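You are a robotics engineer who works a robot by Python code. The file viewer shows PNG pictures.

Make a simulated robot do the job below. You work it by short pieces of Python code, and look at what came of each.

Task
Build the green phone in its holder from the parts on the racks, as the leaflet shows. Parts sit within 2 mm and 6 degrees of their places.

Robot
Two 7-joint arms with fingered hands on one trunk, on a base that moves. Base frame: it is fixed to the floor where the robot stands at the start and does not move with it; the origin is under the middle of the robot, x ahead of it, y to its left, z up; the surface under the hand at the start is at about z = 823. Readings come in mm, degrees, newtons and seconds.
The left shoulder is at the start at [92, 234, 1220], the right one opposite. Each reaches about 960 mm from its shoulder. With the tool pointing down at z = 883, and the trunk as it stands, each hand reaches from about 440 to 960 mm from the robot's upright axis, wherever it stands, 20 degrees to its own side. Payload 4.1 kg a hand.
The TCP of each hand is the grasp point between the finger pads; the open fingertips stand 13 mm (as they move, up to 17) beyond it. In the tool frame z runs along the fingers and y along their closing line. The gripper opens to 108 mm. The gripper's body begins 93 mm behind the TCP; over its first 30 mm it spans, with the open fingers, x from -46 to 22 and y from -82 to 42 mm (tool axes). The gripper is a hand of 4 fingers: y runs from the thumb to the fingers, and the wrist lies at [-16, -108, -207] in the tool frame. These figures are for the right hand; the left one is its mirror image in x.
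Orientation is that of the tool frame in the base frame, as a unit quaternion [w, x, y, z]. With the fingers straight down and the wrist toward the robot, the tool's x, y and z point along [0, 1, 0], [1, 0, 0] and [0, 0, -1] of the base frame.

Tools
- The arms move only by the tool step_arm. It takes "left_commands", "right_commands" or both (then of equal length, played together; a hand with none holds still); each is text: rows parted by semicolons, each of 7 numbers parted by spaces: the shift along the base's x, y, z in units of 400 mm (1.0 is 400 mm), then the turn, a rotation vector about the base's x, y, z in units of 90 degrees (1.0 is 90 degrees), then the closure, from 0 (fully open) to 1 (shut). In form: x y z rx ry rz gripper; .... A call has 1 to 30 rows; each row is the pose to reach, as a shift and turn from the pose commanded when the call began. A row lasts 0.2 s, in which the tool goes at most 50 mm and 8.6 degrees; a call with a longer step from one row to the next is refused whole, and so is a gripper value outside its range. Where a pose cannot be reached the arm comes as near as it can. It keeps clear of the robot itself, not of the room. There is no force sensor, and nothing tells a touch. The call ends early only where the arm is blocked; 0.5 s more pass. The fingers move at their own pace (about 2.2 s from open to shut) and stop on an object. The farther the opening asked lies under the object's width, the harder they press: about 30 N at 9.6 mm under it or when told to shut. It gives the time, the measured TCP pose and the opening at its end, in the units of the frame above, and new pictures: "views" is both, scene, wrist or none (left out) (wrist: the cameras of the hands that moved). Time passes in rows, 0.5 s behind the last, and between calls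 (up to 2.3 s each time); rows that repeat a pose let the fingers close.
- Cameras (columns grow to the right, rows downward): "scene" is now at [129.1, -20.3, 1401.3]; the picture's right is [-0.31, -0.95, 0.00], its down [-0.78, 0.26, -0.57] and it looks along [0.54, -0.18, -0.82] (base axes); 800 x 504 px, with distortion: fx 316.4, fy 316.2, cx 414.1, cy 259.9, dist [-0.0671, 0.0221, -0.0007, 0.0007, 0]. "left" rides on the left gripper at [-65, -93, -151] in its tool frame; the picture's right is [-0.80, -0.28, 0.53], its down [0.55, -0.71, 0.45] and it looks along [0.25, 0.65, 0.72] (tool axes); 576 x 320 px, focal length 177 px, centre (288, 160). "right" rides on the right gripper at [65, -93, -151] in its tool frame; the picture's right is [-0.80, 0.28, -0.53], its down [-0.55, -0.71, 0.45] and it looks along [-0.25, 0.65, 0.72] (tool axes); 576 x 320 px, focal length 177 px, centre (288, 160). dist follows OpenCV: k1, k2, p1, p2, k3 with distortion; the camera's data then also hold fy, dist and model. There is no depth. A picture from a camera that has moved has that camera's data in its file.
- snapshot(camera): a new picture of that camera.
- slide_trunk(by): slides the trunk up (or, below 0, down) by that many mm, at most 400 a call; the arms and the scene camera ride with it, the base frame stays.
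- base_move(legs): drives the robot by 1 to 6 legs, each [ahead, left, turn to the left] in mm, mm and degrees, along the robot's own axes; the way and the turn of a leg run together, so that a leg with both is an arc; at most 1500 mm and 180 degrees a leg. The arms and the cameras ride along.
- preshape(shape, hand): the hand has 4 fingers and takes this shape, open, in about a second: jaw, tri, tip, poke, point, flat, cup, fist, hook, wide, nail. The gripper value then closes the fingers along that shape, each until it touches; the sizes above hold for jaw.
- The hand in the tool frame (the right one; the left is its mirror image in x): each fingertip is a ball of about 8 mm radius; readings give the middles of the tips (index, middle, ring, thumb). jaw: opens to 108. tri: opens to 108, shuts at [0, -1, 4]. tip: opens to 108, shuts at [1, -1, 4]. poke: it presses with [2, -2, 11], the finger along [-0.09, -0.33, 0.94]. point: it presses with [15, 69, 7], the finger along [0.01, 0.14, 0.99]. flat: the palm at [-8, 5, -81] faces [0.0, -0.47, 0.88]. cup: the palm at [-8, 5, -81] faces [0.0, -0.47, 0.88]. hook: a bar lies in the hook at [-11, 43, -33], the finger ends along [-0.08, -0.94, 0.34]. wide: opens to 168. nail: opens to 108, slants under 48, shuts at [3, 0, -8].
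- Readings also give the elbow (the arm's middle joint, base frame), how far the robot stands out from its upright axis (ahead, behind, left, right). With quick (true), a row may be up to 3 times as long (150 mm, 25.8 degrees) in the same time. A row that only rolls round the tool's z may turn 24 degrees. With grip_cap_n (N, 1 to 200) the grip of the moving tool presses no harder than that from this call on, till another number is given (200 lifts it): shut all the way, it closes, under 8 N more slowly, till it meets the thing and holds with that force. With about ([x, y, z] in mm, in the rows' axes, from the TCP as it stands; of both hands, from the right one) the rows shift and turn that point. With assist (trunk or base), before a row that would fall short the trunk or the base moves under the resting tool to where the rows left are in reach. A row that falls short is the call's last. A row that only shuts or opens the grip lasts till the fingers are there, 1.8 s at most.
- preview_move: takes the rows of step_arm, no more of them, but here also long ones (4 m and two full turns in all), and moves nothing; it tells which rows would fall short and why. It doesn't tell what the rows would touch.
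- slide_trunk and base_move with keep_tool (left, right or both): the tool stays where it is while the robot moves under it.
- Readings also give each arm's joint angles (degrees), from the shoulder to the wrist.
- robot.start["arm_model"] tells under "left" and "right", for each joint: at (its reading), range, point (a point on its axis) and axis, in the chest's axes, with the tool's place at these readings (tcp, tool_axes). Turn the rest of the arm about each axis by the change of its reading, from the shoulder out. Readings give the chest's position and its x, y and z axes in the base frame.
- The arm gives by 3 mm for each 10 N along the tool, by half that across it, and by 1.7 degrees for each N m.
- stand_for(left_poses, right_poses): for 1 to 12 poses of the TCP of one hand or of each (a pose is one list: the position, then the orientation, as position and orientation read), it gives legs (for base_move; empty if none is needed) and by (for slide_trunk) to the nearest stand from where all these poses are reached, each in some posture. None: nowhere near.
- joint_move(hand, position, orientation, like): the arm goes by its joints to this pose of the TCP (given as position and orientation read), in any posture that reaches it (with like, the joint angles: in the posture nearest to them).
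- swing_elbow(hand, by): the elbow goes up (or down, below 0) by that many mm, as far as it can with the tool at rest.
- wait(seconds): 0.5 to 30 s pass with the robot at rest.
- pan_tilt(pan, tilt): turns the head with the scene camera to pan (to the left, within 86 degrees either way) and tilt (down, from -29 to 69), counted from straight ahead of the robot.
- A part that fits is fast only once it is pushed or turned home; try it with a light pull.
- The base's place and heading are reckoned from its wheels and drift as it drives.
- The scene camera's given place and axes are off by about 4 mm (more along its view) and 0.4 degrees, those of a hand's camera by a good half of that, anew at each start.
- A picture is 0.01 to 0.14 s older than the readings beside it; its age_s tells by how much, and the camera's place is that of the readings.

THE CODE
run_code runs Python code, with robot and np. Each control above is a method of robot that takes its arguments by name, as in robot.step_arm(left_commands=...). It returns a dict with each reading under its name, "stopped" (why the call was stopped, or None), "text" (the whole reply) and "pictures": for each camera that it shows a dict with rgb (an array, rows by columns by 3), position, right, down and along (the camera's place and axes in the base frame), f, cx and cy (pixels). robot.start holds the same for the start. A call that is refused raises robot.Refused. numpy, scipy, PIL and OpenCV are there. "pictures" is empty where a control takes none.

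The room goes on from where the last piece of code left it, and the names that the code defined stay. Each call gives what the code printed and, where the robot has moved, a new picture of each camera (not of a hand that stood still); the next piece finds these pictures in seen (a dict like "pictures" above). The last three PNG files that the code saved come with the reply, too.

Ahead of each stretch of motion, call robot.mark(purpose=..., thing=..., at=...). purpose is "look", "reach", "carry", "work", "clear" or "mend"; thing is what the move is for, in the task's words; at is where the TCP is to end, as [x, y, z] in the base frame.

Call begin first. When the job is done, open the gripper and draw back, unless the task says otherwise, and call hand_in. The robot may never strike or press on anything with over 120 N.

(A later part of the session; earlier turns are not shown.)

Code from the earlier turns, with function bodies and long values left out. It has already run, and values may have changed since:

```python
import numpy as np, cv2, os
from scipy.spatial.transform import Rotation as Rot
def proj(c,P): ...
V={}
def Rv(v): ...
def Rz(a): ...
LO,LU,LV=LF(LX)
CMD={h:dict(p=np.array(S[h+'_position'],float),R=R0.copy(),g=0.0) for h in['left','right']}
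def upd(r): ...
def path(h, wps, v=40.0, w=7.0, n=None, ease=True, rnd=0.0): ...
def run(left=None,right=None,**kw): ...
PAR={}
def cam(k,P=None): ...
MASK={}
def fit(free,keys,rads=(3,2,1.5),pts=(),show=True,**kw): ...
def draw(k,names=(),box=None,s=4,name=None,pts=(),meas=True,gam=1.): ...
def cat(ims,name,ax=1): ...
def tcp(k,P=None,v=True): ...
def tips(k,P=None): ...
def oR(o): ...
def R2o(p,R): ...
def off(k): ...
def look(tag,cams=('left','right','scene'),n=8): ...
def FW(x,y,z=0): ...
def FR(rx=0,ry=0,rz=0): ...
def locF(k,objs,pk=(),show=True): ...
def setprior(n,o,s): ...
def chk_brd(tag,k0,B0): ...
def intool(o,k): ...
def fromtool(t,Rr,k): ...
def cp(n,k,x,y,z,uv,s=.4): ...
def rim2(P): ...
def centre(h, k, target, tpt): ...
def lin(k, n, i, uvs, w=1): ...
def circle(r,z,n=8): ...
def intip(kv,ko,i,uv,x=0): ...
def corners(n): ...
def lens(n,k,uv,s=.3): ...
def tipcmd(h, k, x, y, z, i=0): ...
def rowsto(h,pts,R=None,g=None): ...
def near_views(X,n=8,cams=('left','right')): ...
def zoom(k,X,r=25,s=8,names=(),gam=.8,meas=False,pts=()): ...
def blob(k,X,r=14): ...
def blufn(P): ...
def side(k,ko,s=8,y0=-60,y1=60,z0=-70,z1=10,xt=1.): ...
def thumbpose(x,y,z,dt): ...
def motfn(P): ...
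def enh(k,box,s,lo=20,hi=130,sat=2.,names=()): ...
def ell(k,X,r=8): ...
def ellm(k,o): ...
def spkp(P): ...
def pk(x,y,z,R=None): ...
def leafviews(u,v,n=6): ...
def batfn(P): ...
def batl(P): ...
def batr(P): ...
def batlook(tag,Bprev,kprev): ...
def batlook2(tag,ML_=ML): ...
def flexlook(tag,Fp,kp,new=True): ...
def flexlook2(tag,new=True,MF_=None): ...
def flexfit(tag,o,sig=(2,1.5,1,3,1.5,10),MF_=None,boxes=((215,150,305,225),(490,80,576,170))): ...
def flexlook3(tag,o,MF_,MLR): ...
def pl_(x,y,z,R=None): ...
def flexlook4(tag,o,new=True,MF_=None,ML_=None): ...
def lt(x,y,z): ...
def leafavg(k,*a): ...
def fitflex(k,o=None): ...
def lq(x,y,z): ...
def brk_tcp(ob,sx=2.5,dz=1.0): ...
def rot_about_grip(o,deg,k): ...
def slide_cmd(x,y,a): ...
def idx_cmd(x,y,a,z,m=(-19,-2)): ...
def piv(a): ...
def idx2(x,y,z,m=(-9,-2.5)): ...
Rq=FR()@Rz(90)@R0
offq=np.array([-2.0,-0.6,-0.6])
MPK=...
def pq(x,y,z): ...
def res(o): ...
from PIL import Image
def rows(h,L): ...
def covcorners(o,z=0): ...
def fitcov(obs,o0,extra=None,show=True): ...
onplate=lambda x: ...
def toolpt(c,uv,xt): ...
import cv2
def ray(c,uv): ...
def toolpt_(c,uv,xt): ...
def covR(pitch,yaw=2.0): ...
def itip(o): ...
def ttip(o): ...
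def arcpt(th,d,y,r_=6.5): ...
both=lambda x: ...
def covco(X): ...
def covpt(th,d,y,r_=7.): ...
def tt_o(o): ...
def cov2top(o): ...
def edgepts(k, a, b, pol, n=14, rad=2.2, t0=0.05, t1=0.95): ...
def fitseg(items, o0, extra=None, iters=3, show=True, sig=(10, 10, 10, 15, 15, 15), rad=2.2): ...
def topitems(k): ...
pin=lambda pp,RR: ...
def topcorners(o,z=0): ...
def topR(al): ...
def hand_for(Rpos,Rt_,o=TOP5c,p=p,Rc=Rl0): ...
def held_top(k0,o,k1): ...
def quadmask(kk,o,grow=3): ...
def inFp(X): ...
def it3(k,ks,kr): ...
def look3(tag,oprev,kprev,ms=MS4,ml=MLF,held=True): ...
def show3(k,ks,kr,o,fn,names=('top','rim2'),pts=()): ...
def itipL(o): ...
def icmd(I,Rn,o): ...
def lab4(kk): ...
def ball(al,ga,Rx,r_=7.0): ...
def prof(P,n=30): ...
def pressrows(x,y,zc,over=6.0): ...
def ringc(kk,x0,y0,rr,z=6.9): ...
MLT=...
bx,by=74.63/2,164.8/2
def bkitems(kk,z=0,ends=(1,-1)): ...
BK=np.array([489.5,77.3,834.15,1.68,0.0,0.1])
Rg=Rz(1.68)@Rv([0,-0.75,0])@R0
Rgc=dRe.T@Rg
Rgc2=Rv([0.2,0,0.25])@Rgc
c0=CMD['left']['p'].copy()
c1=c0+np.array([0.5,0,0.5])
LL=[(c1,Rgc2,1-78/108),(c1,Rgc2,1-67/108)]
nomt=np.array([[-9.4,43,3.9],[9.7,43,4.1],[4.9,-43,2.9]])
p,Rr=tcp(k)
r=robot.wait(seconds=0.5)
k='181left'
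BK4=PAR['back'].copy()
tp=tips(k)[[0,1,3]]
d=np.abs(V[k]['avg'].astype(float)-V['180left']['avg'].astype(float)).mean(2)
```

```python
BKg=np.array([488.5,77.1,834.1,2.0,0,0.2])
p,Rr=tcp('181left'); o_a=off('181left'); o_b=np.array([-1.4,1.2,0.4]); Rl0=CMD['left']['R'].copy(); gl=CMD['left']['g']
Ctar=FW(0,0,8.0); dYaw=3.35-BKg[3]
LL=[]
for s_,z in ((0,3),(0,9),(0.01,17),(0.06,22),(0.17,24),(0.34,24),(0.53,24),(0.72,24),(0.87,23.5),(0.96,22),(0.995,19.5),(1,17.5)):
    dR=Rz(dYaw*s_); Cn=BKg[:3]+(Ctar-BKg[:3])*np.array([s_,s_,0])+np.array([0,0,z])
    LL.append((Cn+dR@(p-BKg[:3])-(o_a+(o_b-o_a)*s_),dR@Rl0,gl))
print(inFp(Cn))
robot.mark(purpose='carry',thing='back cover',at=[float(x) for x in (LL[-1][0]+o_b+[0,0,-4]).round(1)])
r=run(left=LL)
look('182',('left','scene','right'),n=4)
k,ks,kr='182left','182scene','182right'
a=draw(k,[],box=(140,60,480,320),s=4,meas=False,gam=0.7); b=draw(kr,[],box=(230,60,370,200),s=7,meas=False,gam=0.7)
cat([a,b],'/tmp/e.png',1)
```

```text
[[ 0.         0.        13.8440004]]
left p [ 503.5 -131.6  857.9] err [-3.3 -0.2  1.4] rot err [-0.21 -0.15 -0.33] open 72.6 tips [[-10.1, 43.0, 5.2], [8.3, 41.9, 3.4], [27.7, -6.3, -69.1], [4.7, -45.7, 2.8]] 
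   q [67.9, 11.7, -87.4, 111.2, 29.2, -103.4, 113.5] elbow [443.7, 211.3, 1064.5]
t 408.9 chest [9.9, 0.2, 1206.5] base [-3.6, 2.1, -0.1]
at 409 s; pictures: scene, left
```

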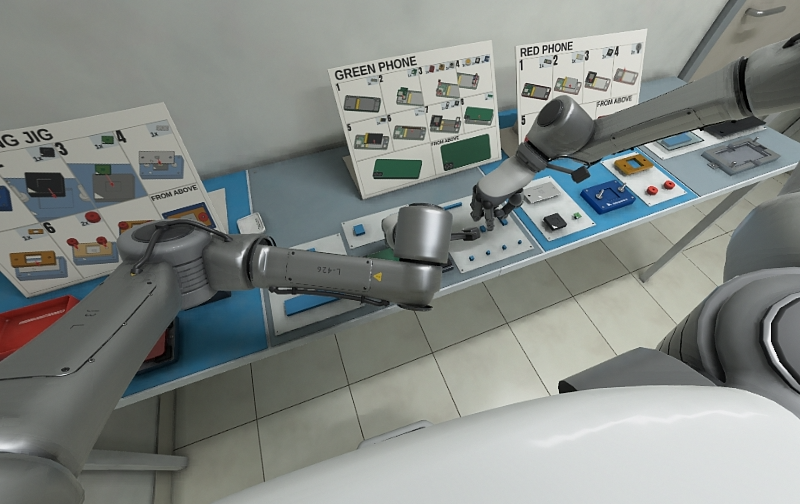

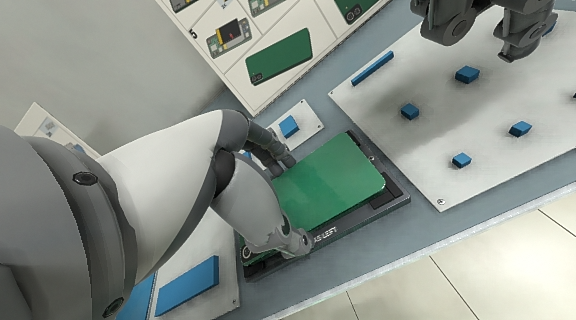

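View /tmp/e.png

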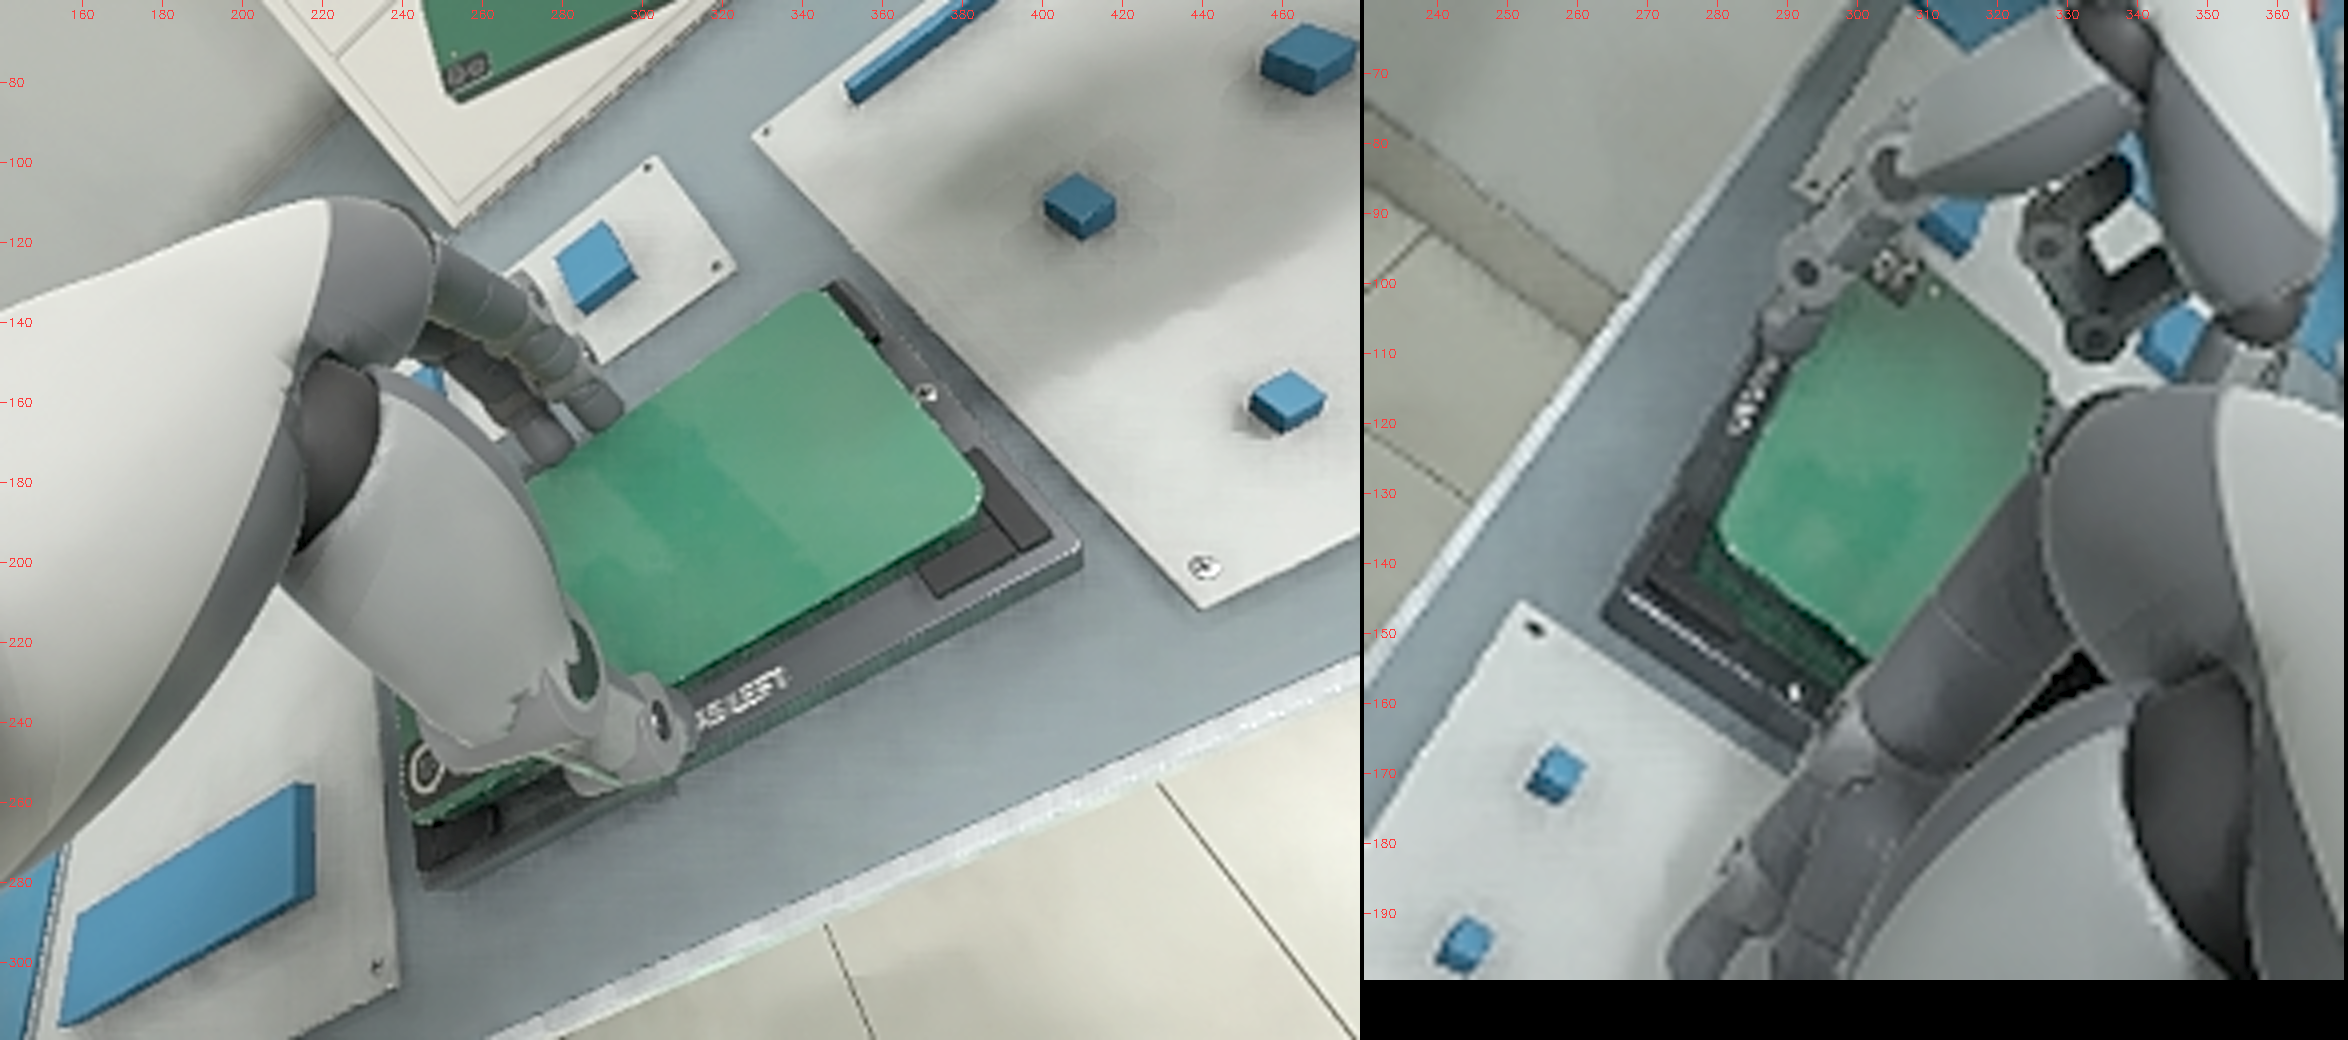

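```python
def bkmask(kk,o,grow=4):
    cs=np.array([o[:3]+oR(o)@np.array([sx*(bx+grow),sy*(by+grow),0]) for sx,sy in ((1,1),(1,-1),(-1,-1),(-1,1))])
    return [tuple(u) for u in proj(cam(kk),cs)]
Bh=held_top('181left',BKg,k)
MRH2=[(412,0),(562,0),(560,35),(525,65),(495,60),(490,15),(465,48),(418,40)]
MASK[k]=MLT+[MRH2,bkmask(k,Bh)]
locF(k,['rA','rB','rC'])
MASK[kr]=MPK+[bkmask(kr,Bh),[(283,95),(300,70),(330,0),(400,0),(380,120),(325,115),(320,85),(292,112)]]
locF(kr,['rA','rC'])
Bh=held_top('181left',BKg,k); print('pred',inFp(Bh[:3]).round(2),Bh[3:].round(2),off(k))
MASK[k]=MLT; MASK[kr]=MPK+[[(283,95),(300,70),(330,0),(400,0),(380,120),(325,115),(320,85),(300,98),(292,112)]]
setprior('back',Bh,[2,2,0.7,2,3,1.5]); fit(['back'],[(k,'back')],rads=(3,2,1.5)); print(inFp(PAR['back'][:3]).round(2))
fit(['back'],[(k,'back'),(kr,'back')],rads=(2,1.5)); Bm=PAR['back'].copy(); print(inFp(Bm[:3]).round(2))
a=draw(k,['back','rA','rB','rC'],box=(200,80,460,300),s=5,meas=True,gam=0.7); b=draw(kr,['back','rC'],box=(240,80,350,190),s=10,meas=True,gam=0.7)
cat([a,b],'/tmp/f.png',1)
```

```text
n 88 med px 0.049 out 0.0
  v_182left [ 0.27 -1.04 -1.48  0.02 -0.08  0.04] +- [0.22 0.17 0.09 0.04 0.05 0.02]
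n 51 med px 0.043 out 0.0
  v_182right [-0.7  -0.48 -0.68 -0.06  0.12 -0.03] +- [0.38 0.31 0.19 0.07 0.07 0.07]
pred [[-0.72 -0.96 14.83]] [ 3.03 -0.04  0.19] [-2.0766589   0.19698437  1.3914846 ]
n 32 med px 0.044 out 0.0
  back [ 503.61 -129.95  852.38    3.01   -1.93    0.93] +- [0.28 0.12 0.47 0.22 0.43 0.44]
[[-0.93 -1.24 14.62]]
n 38 med px 0.061 out 0.0
  back [ 503.73 -129.99  852.14    3.05   -1.83    0.74] +- [0.16 0.09 0.24 0.14 0.19 0.23]
[[-0.82 -1.29 14.39]]
at 409 s; pictures: none, as the robot has not moved
```

View /tmp/f.png

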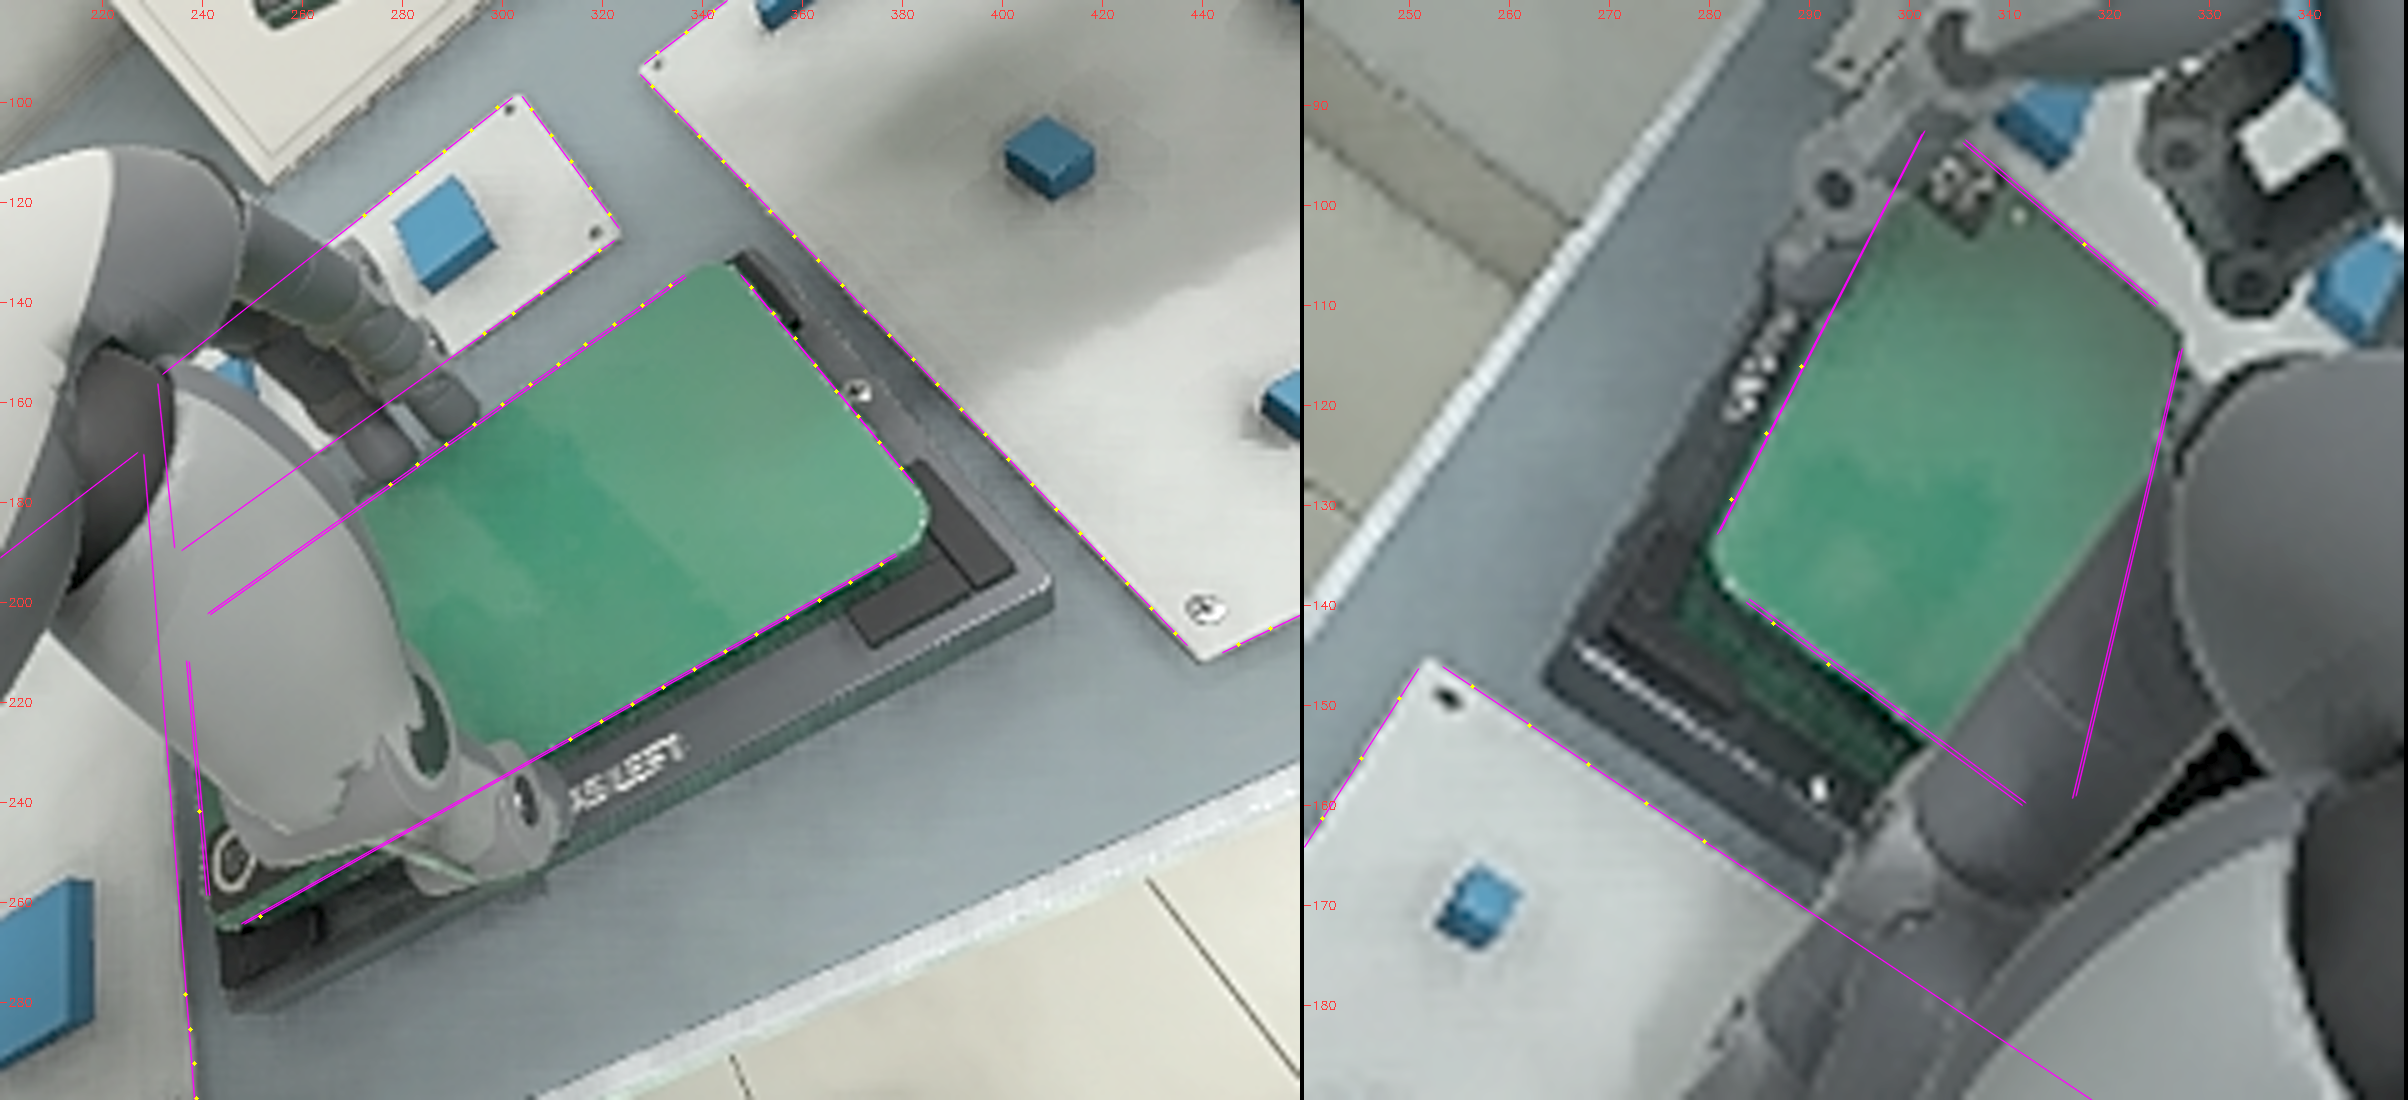

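```python
c0=CMD['left']['p'].copy(); Rl0=CMD['left']['R'].copy(); F_=FR()
Rn=Rz(0.3)@Rl0
LL=[(c0+F_@np.array(d),Rn,gl) for d in ((0.8,1.2,-1.0),(0.8,1.2,-3.0),(0.8,1.2,-4.4),(0.8,1.2,-4.4))]
LL+=[(LL[-1][0],Rn,1-86/108)]
robot.mark(purpose='carry',thing='back cover',at=[float(x) for x in (LL[-1][0]+off(k)).round(1)])
r=run(left=LL)
look('183',('left','scene','right'))
k,ks,kr='183left','183scene','183right'
BS=np.array(R2o(FW(0,0,8.0),FR()))
MASK[k]=MLT+[MRH2,bkmask(k,BS)]; locF(k,['rA','rB','rC'])
MLH=[(283,95),(300,70),(330,0),(400,0),(380,120),(325,115),(320,85),(300,98),(292,116),(282,116)]
MASK[kr]=MPK+[bkmask(kr,BS),MLH]; locF(kr,['rA','rC'])
MASK[k]=MLT; MASK[kr]=MPK+[MLH]
setprior('back',BS,[2,2,1,2,1,1]); fit(['back'],[(k,'back'),(kr,'back')],rads=(3,2,1.5)); Bm=PAR['back'].copy(); print(inFp(Bm[:3]).round(2),off(k))
a=draw(k,['back','rA','rB','rC'],box=(200,80,460,300),s=5,meas=True,gam=0.7); b=draw(kr,['back','rC'],box=(240,80,350,190),s=10,meas=True,gam=0.7)
cat([a,b],'/tmp/g.png',1)
```

```text
left p [ 504.2 -131.8  853.5] err [-3.3 -1.6  1.4] rot err [-0.22 -0.15  0.1 ] open 86.3 tips [[-9.9, 49.8, 5.2], [8.3, 50.5, 4.3], [27.3, -8.0, -60.2], [6.3, -50.9, 3.0]] 
   q [67.4, 11.7, -87.7, 110.7, 28.7, -103.1, 113.7] elbow [438.6, 212.0, 1060.9]
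t 411.2 chest [9.8, 0.1, 1206.5] base [-3.6, 2.1, -0.1]
n 93 med px 0.047 out 0.0
  v_183left [ 0.35 -0.33 -0.77  0.02 -0.07  0.02] +- [0.26 0.16 0.09 0.04 0.06 0.02]
n 51 med px 0.06 out 0.0
  v_183right [-0.66 -0.45 -0.64 -0.07  0.12 -0.02] +- [0.38 0.31 0.19 0.07 0.07 0.07]
n 38 med px 0.03 out 0.0
  back [ 504.21 -128.26  845.83    3.41   -0.14   -0.59] +- [0.15 0.09 0.26 0.12 0.21 0.25]
[[-0.23  0.41  8.07]] [-1.98145147  0.57856494 -0.05074295]
at 411 s; pictures: scene, left
```

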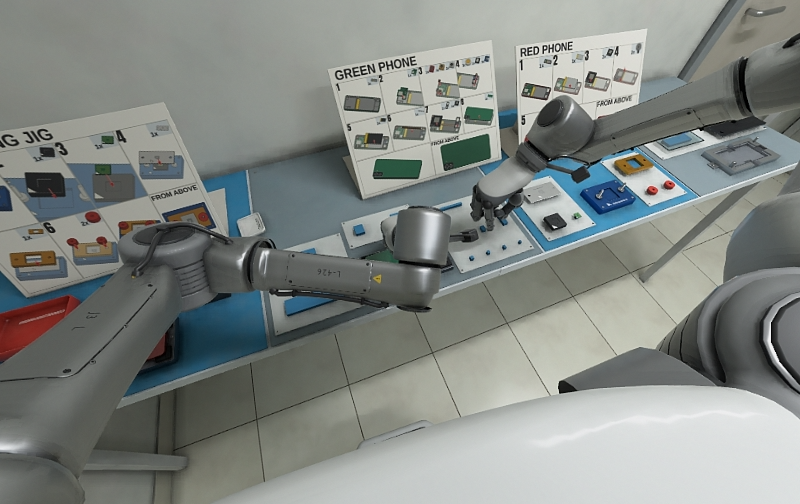

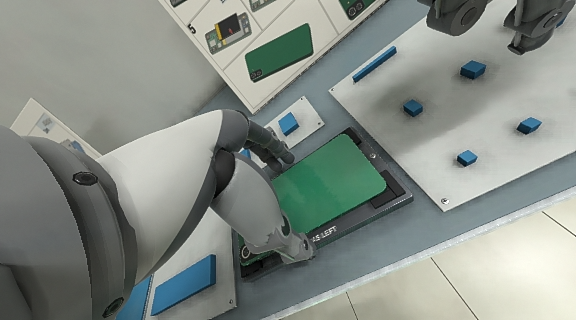

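View /tmp/g.png

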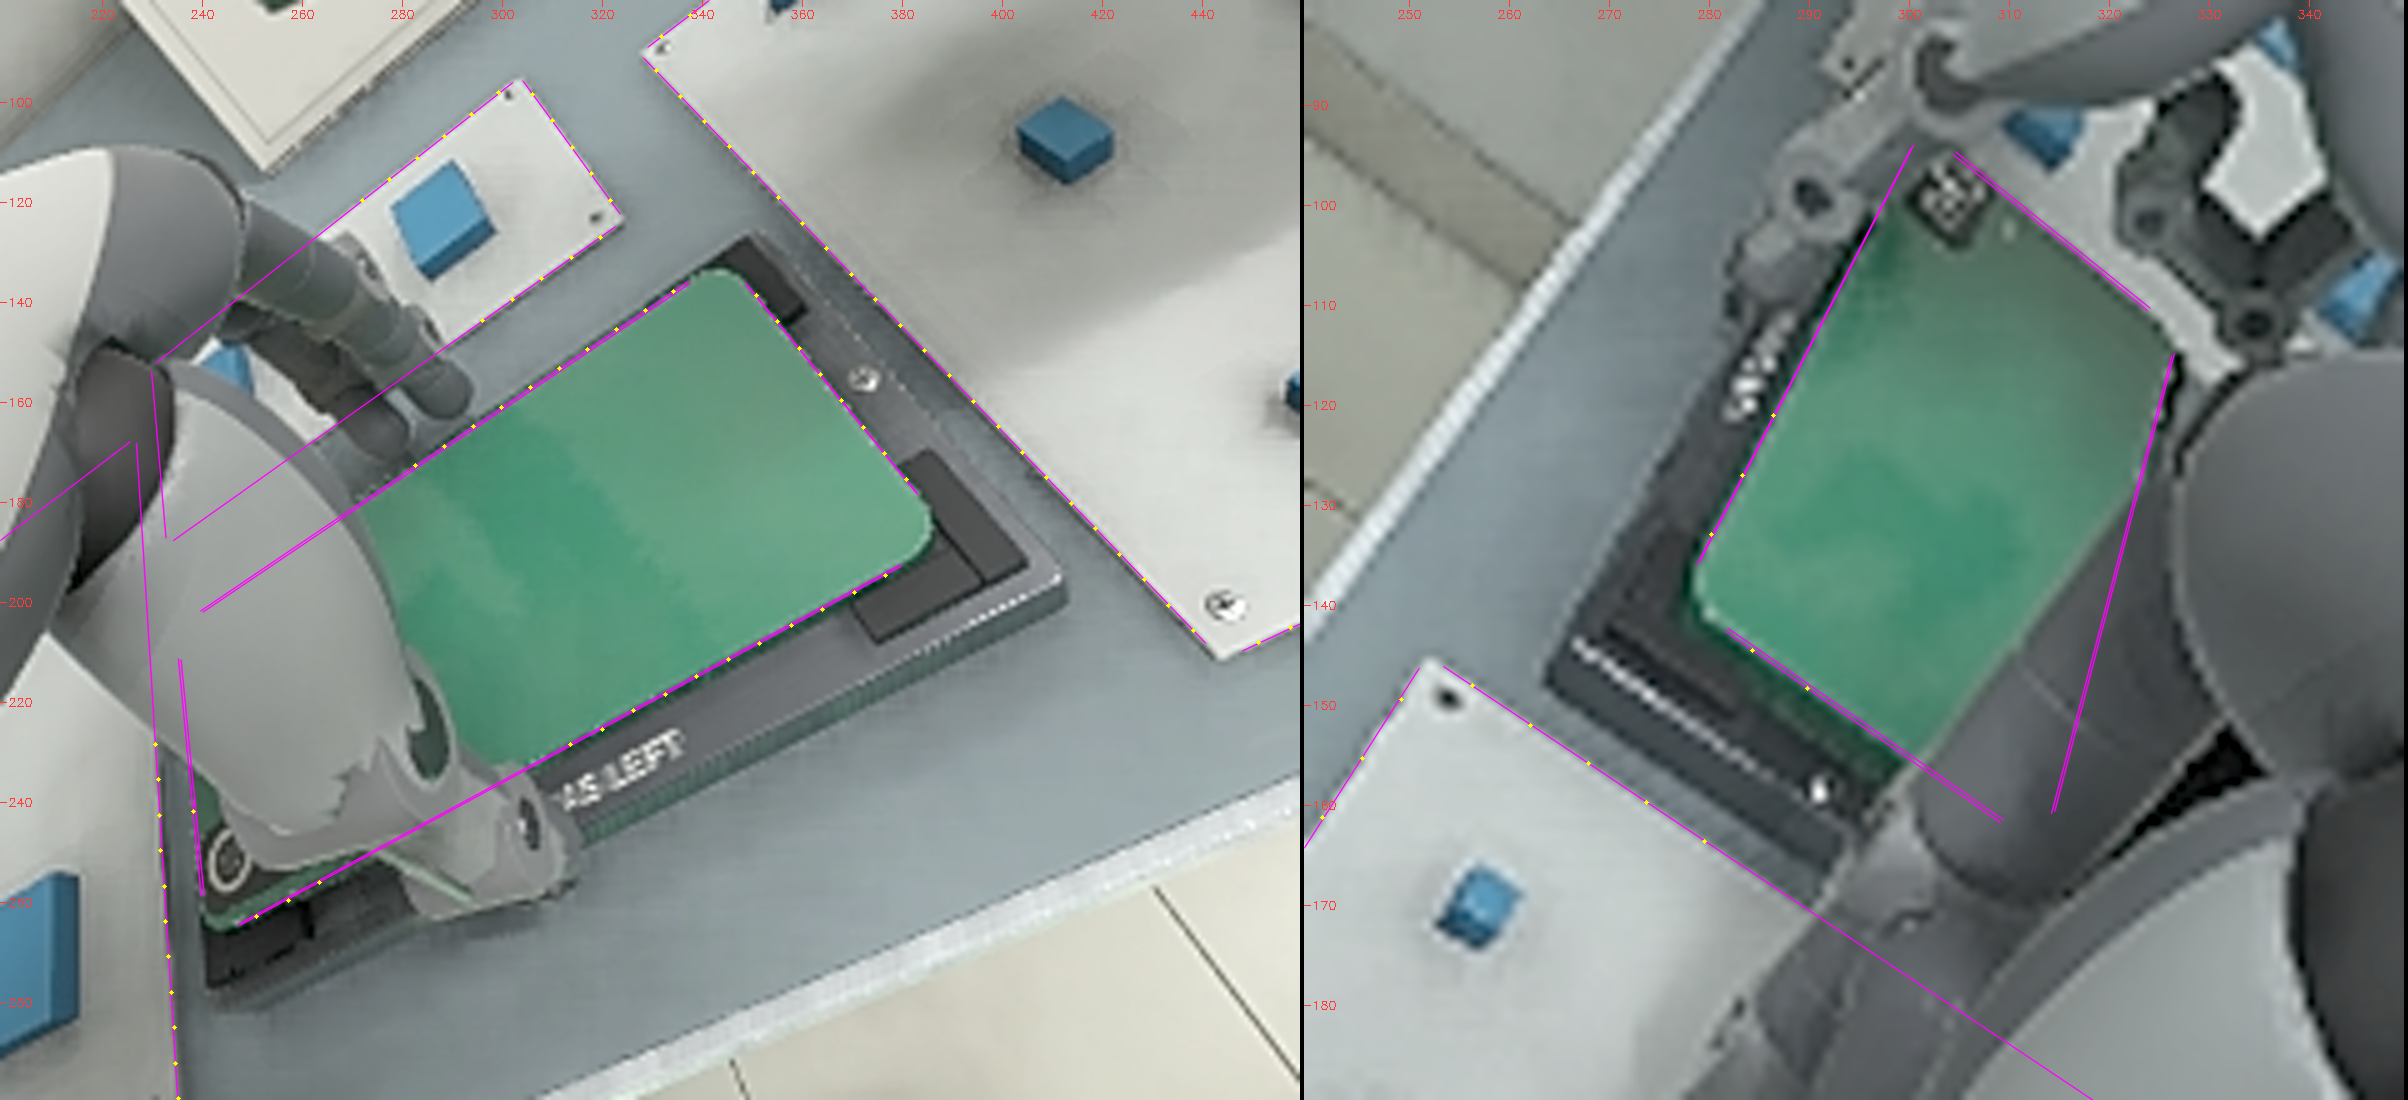

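```python
def leaf_ortho(kk,u0,u1,v0,v1,s):
    U,W=np.meshgrid(np.arange(u0,u1,1/s),np.arange(v1,v0,-1/s))
    P=LO+U[...,None]*LU+W[...,None]*LV
    uv=proj(cam(kk),P.reshape(-1,3)).reshape(U.shape+(2,)).astype(np.float32)
    return cv2.remap(V[kk]['avg'].astype(np.float32),uv[...,0],uv[...,1],cv2.INTER_CUBIC).clip(0,255).astype(np.uint8)
a=leaf_ortho('171left',-215,215,0,300,3); b=leaf_ortho('169left',-215,215,0,300,3)
cat([a,b],'/tmp/h.png',1)
```

```text
at 411 s; pictures: none, as the robot has not moved
```

View /tmp/h.png

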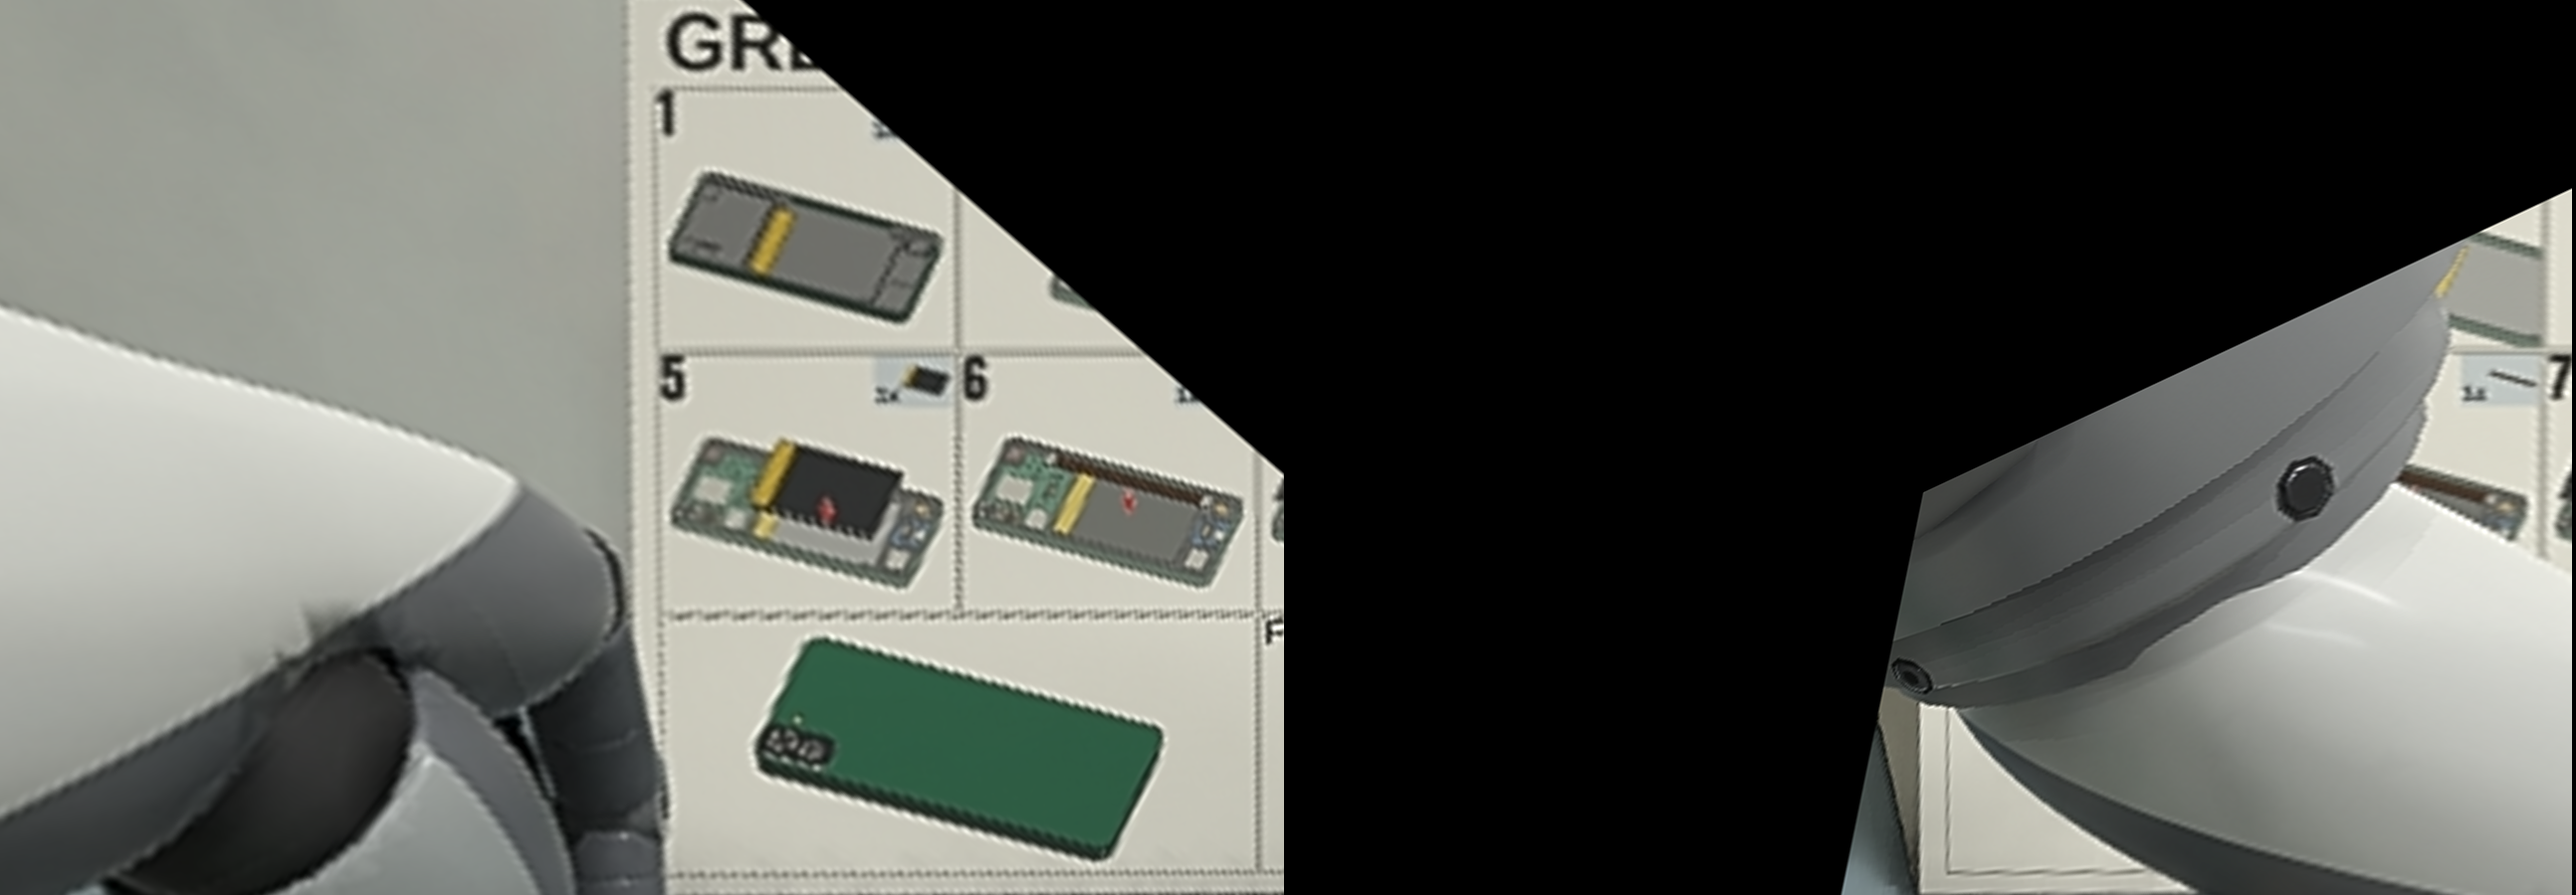

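```python
a=leaf_ortho('170left',200,415,0,290,4); b=leaf_ortho('177scene',0,415,0,290,4)
cat([a,b],'/tmp/a.png',1)
```

```text
at 411 s; pictures: none, as the robot has not moved
```

View /tmp/a.png

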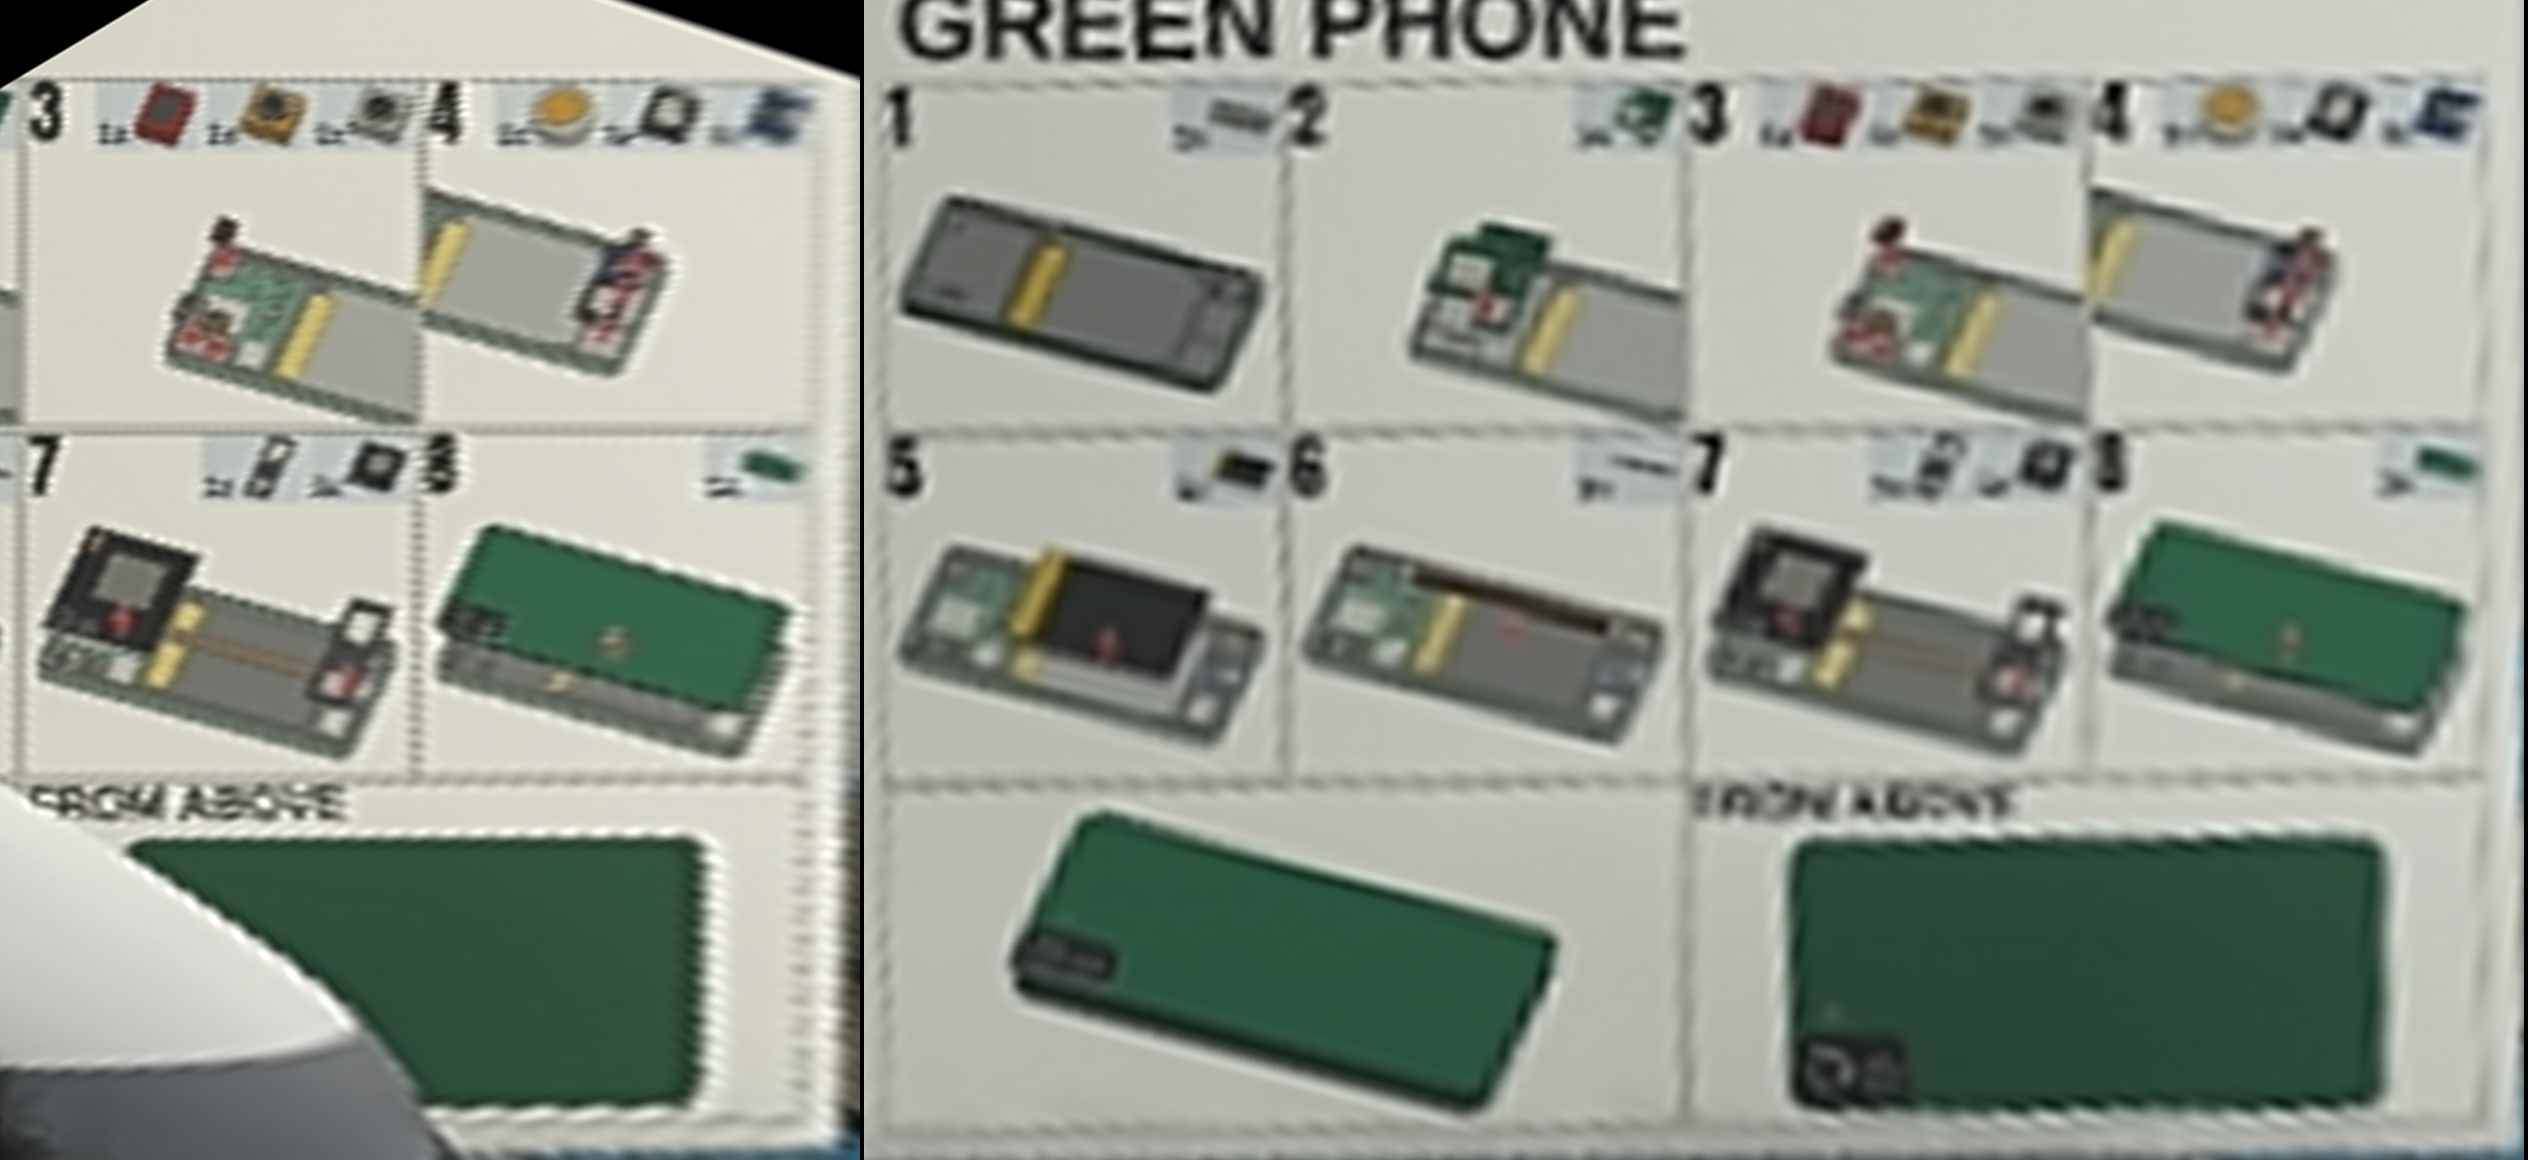

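```python
cl=CMD['left']; Rl0=cl['R'].copy()
La=path('left',[(cl['p']+np.array([0,0,28]),Rl0,cl['g']),(np.array([491,77,890.]),Rl0,0.0)],v=42,rnd=14)
robot.mark(purpose='clear',thing='back cover',at=[490,78,890.])
zc=8.0+9.5
Lr=[(CMD['right']['p'].copy(),Rq,0.0)]*(len(La)-5)+path('right',[(pq(0,-110,42),Rq,0.0),(pq(0,-58,zc+8),Rq,0.0)],v=40,rnd=20)
print(len(La),len(Lr))
r=run(left=La,right=Lr)
def hop(y0,y1): return [(pq(0,y0+(y1-y0)*s_,zc+z),Rq,0.0) for s_,z in ((0.25,7),(0.75,7))]
Lr=pressrows(0,-58,zc,6.5)+hop(-58,0)+pressrows(0,0,zc,6.5)
robot.mark(purpose='work',thing='back cover',at=[float(x) for x in (pq(0,55,zc)+offq).round(1)])
Lr+=hop(0,55)+pressrows(0,55,zc,6.5)[:-1]
r=run(right=Lr[:30])
Lr=[(pq(0,54,zc+4),Rq,0.0),(pq(0,50,zc+9),Rq,0.0)]
r=run(right=Lr)
look('184',('left','scene','right'))
k,ks,kr='184left','184scene','184right'
a=draw(k,[],box=(300,0,576,240),s=5,meas=False,gam=0.7); b=draw(kr,[],box=(130,110,370,320),s=5,meas=False,gam=0.7)
cat([a,b],'/tmp/b.png',1)
```

```text
8 8
left p [488.9  77.2 893.1] err [-2.1  0.2  3.1] rot err [-0.22 -0.15  0.1 ] open 105.6 tips [[-8.8, 56.5, 4.5], [8.8, 61.0, 3.6], [27.3, -8.0, -60.2], [7.0, -60.9, 2.5]] 
   q [64.8, 44.6, -90.4, 140.1, 25.2, -99.4, 113.3] elbow [410.5, 423.1, 1120.0]
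right p [ 509.5 -187.6  865.5] err [-2.4 -2.1 -1.7] rot err [ 0.11  0.23 -0.02] open 0.1 tips [[2.9, 0.1, 3.1], [-10.4, -3.7, -50.9], [-26.9, -8.2, -59.8], [6.2, -2.8, -44.2]] 
   q [87.7, 66.8, -123.6, 105.4, -26.2, 26.6, 83.9] elbow [361.6, -500.0, 1282.4]
t 413.4 chest [9.7, 2.4, 1207.7] base [-3.6, 2.1, -0.1]
right p [503.3 -73.4 858.4] err [-2.  -0.7 -0.5] rot err [ 0.22  0.24 -0.02] open 0.1 tips [[2.9, 0.1, 3.1], [-10.4, -3.7, -50.9], [-26.9, -8.2, -59.8], [6.2, -2.8, -44.2]] 
   q [91.8, 52.3, -124.8, 106.6, -24.9, 15.6, 93.8] elbow [421.3, -423.1, 1281.8]
t 419.8 chest [9.4, 2.8, 1207.5] base [-3.6, 2.1, -0.1]
right p [503.3 -78.6 868.8] err [-2.3 -0.9  0.6] rot err [ 0.22  0.24 -0.02] open 0.1 tips [[2.4, 1.3, 4.5], [-10.4, -3.7, -50.9], [-26.9, -8.2, -59.8], [6.2, -2.8, -44.2]] 
   q [92.8, 53.5, -125.1, 107.6, -25.0, 16.2, 94.0] elbow [416.7, -430.2, 1287.7]
t 420.6 chest [9.5, 2.9, 1207.6] base [-3.7, 2.1, -0.1]
at 421 s; pictures: scene, right, left
```

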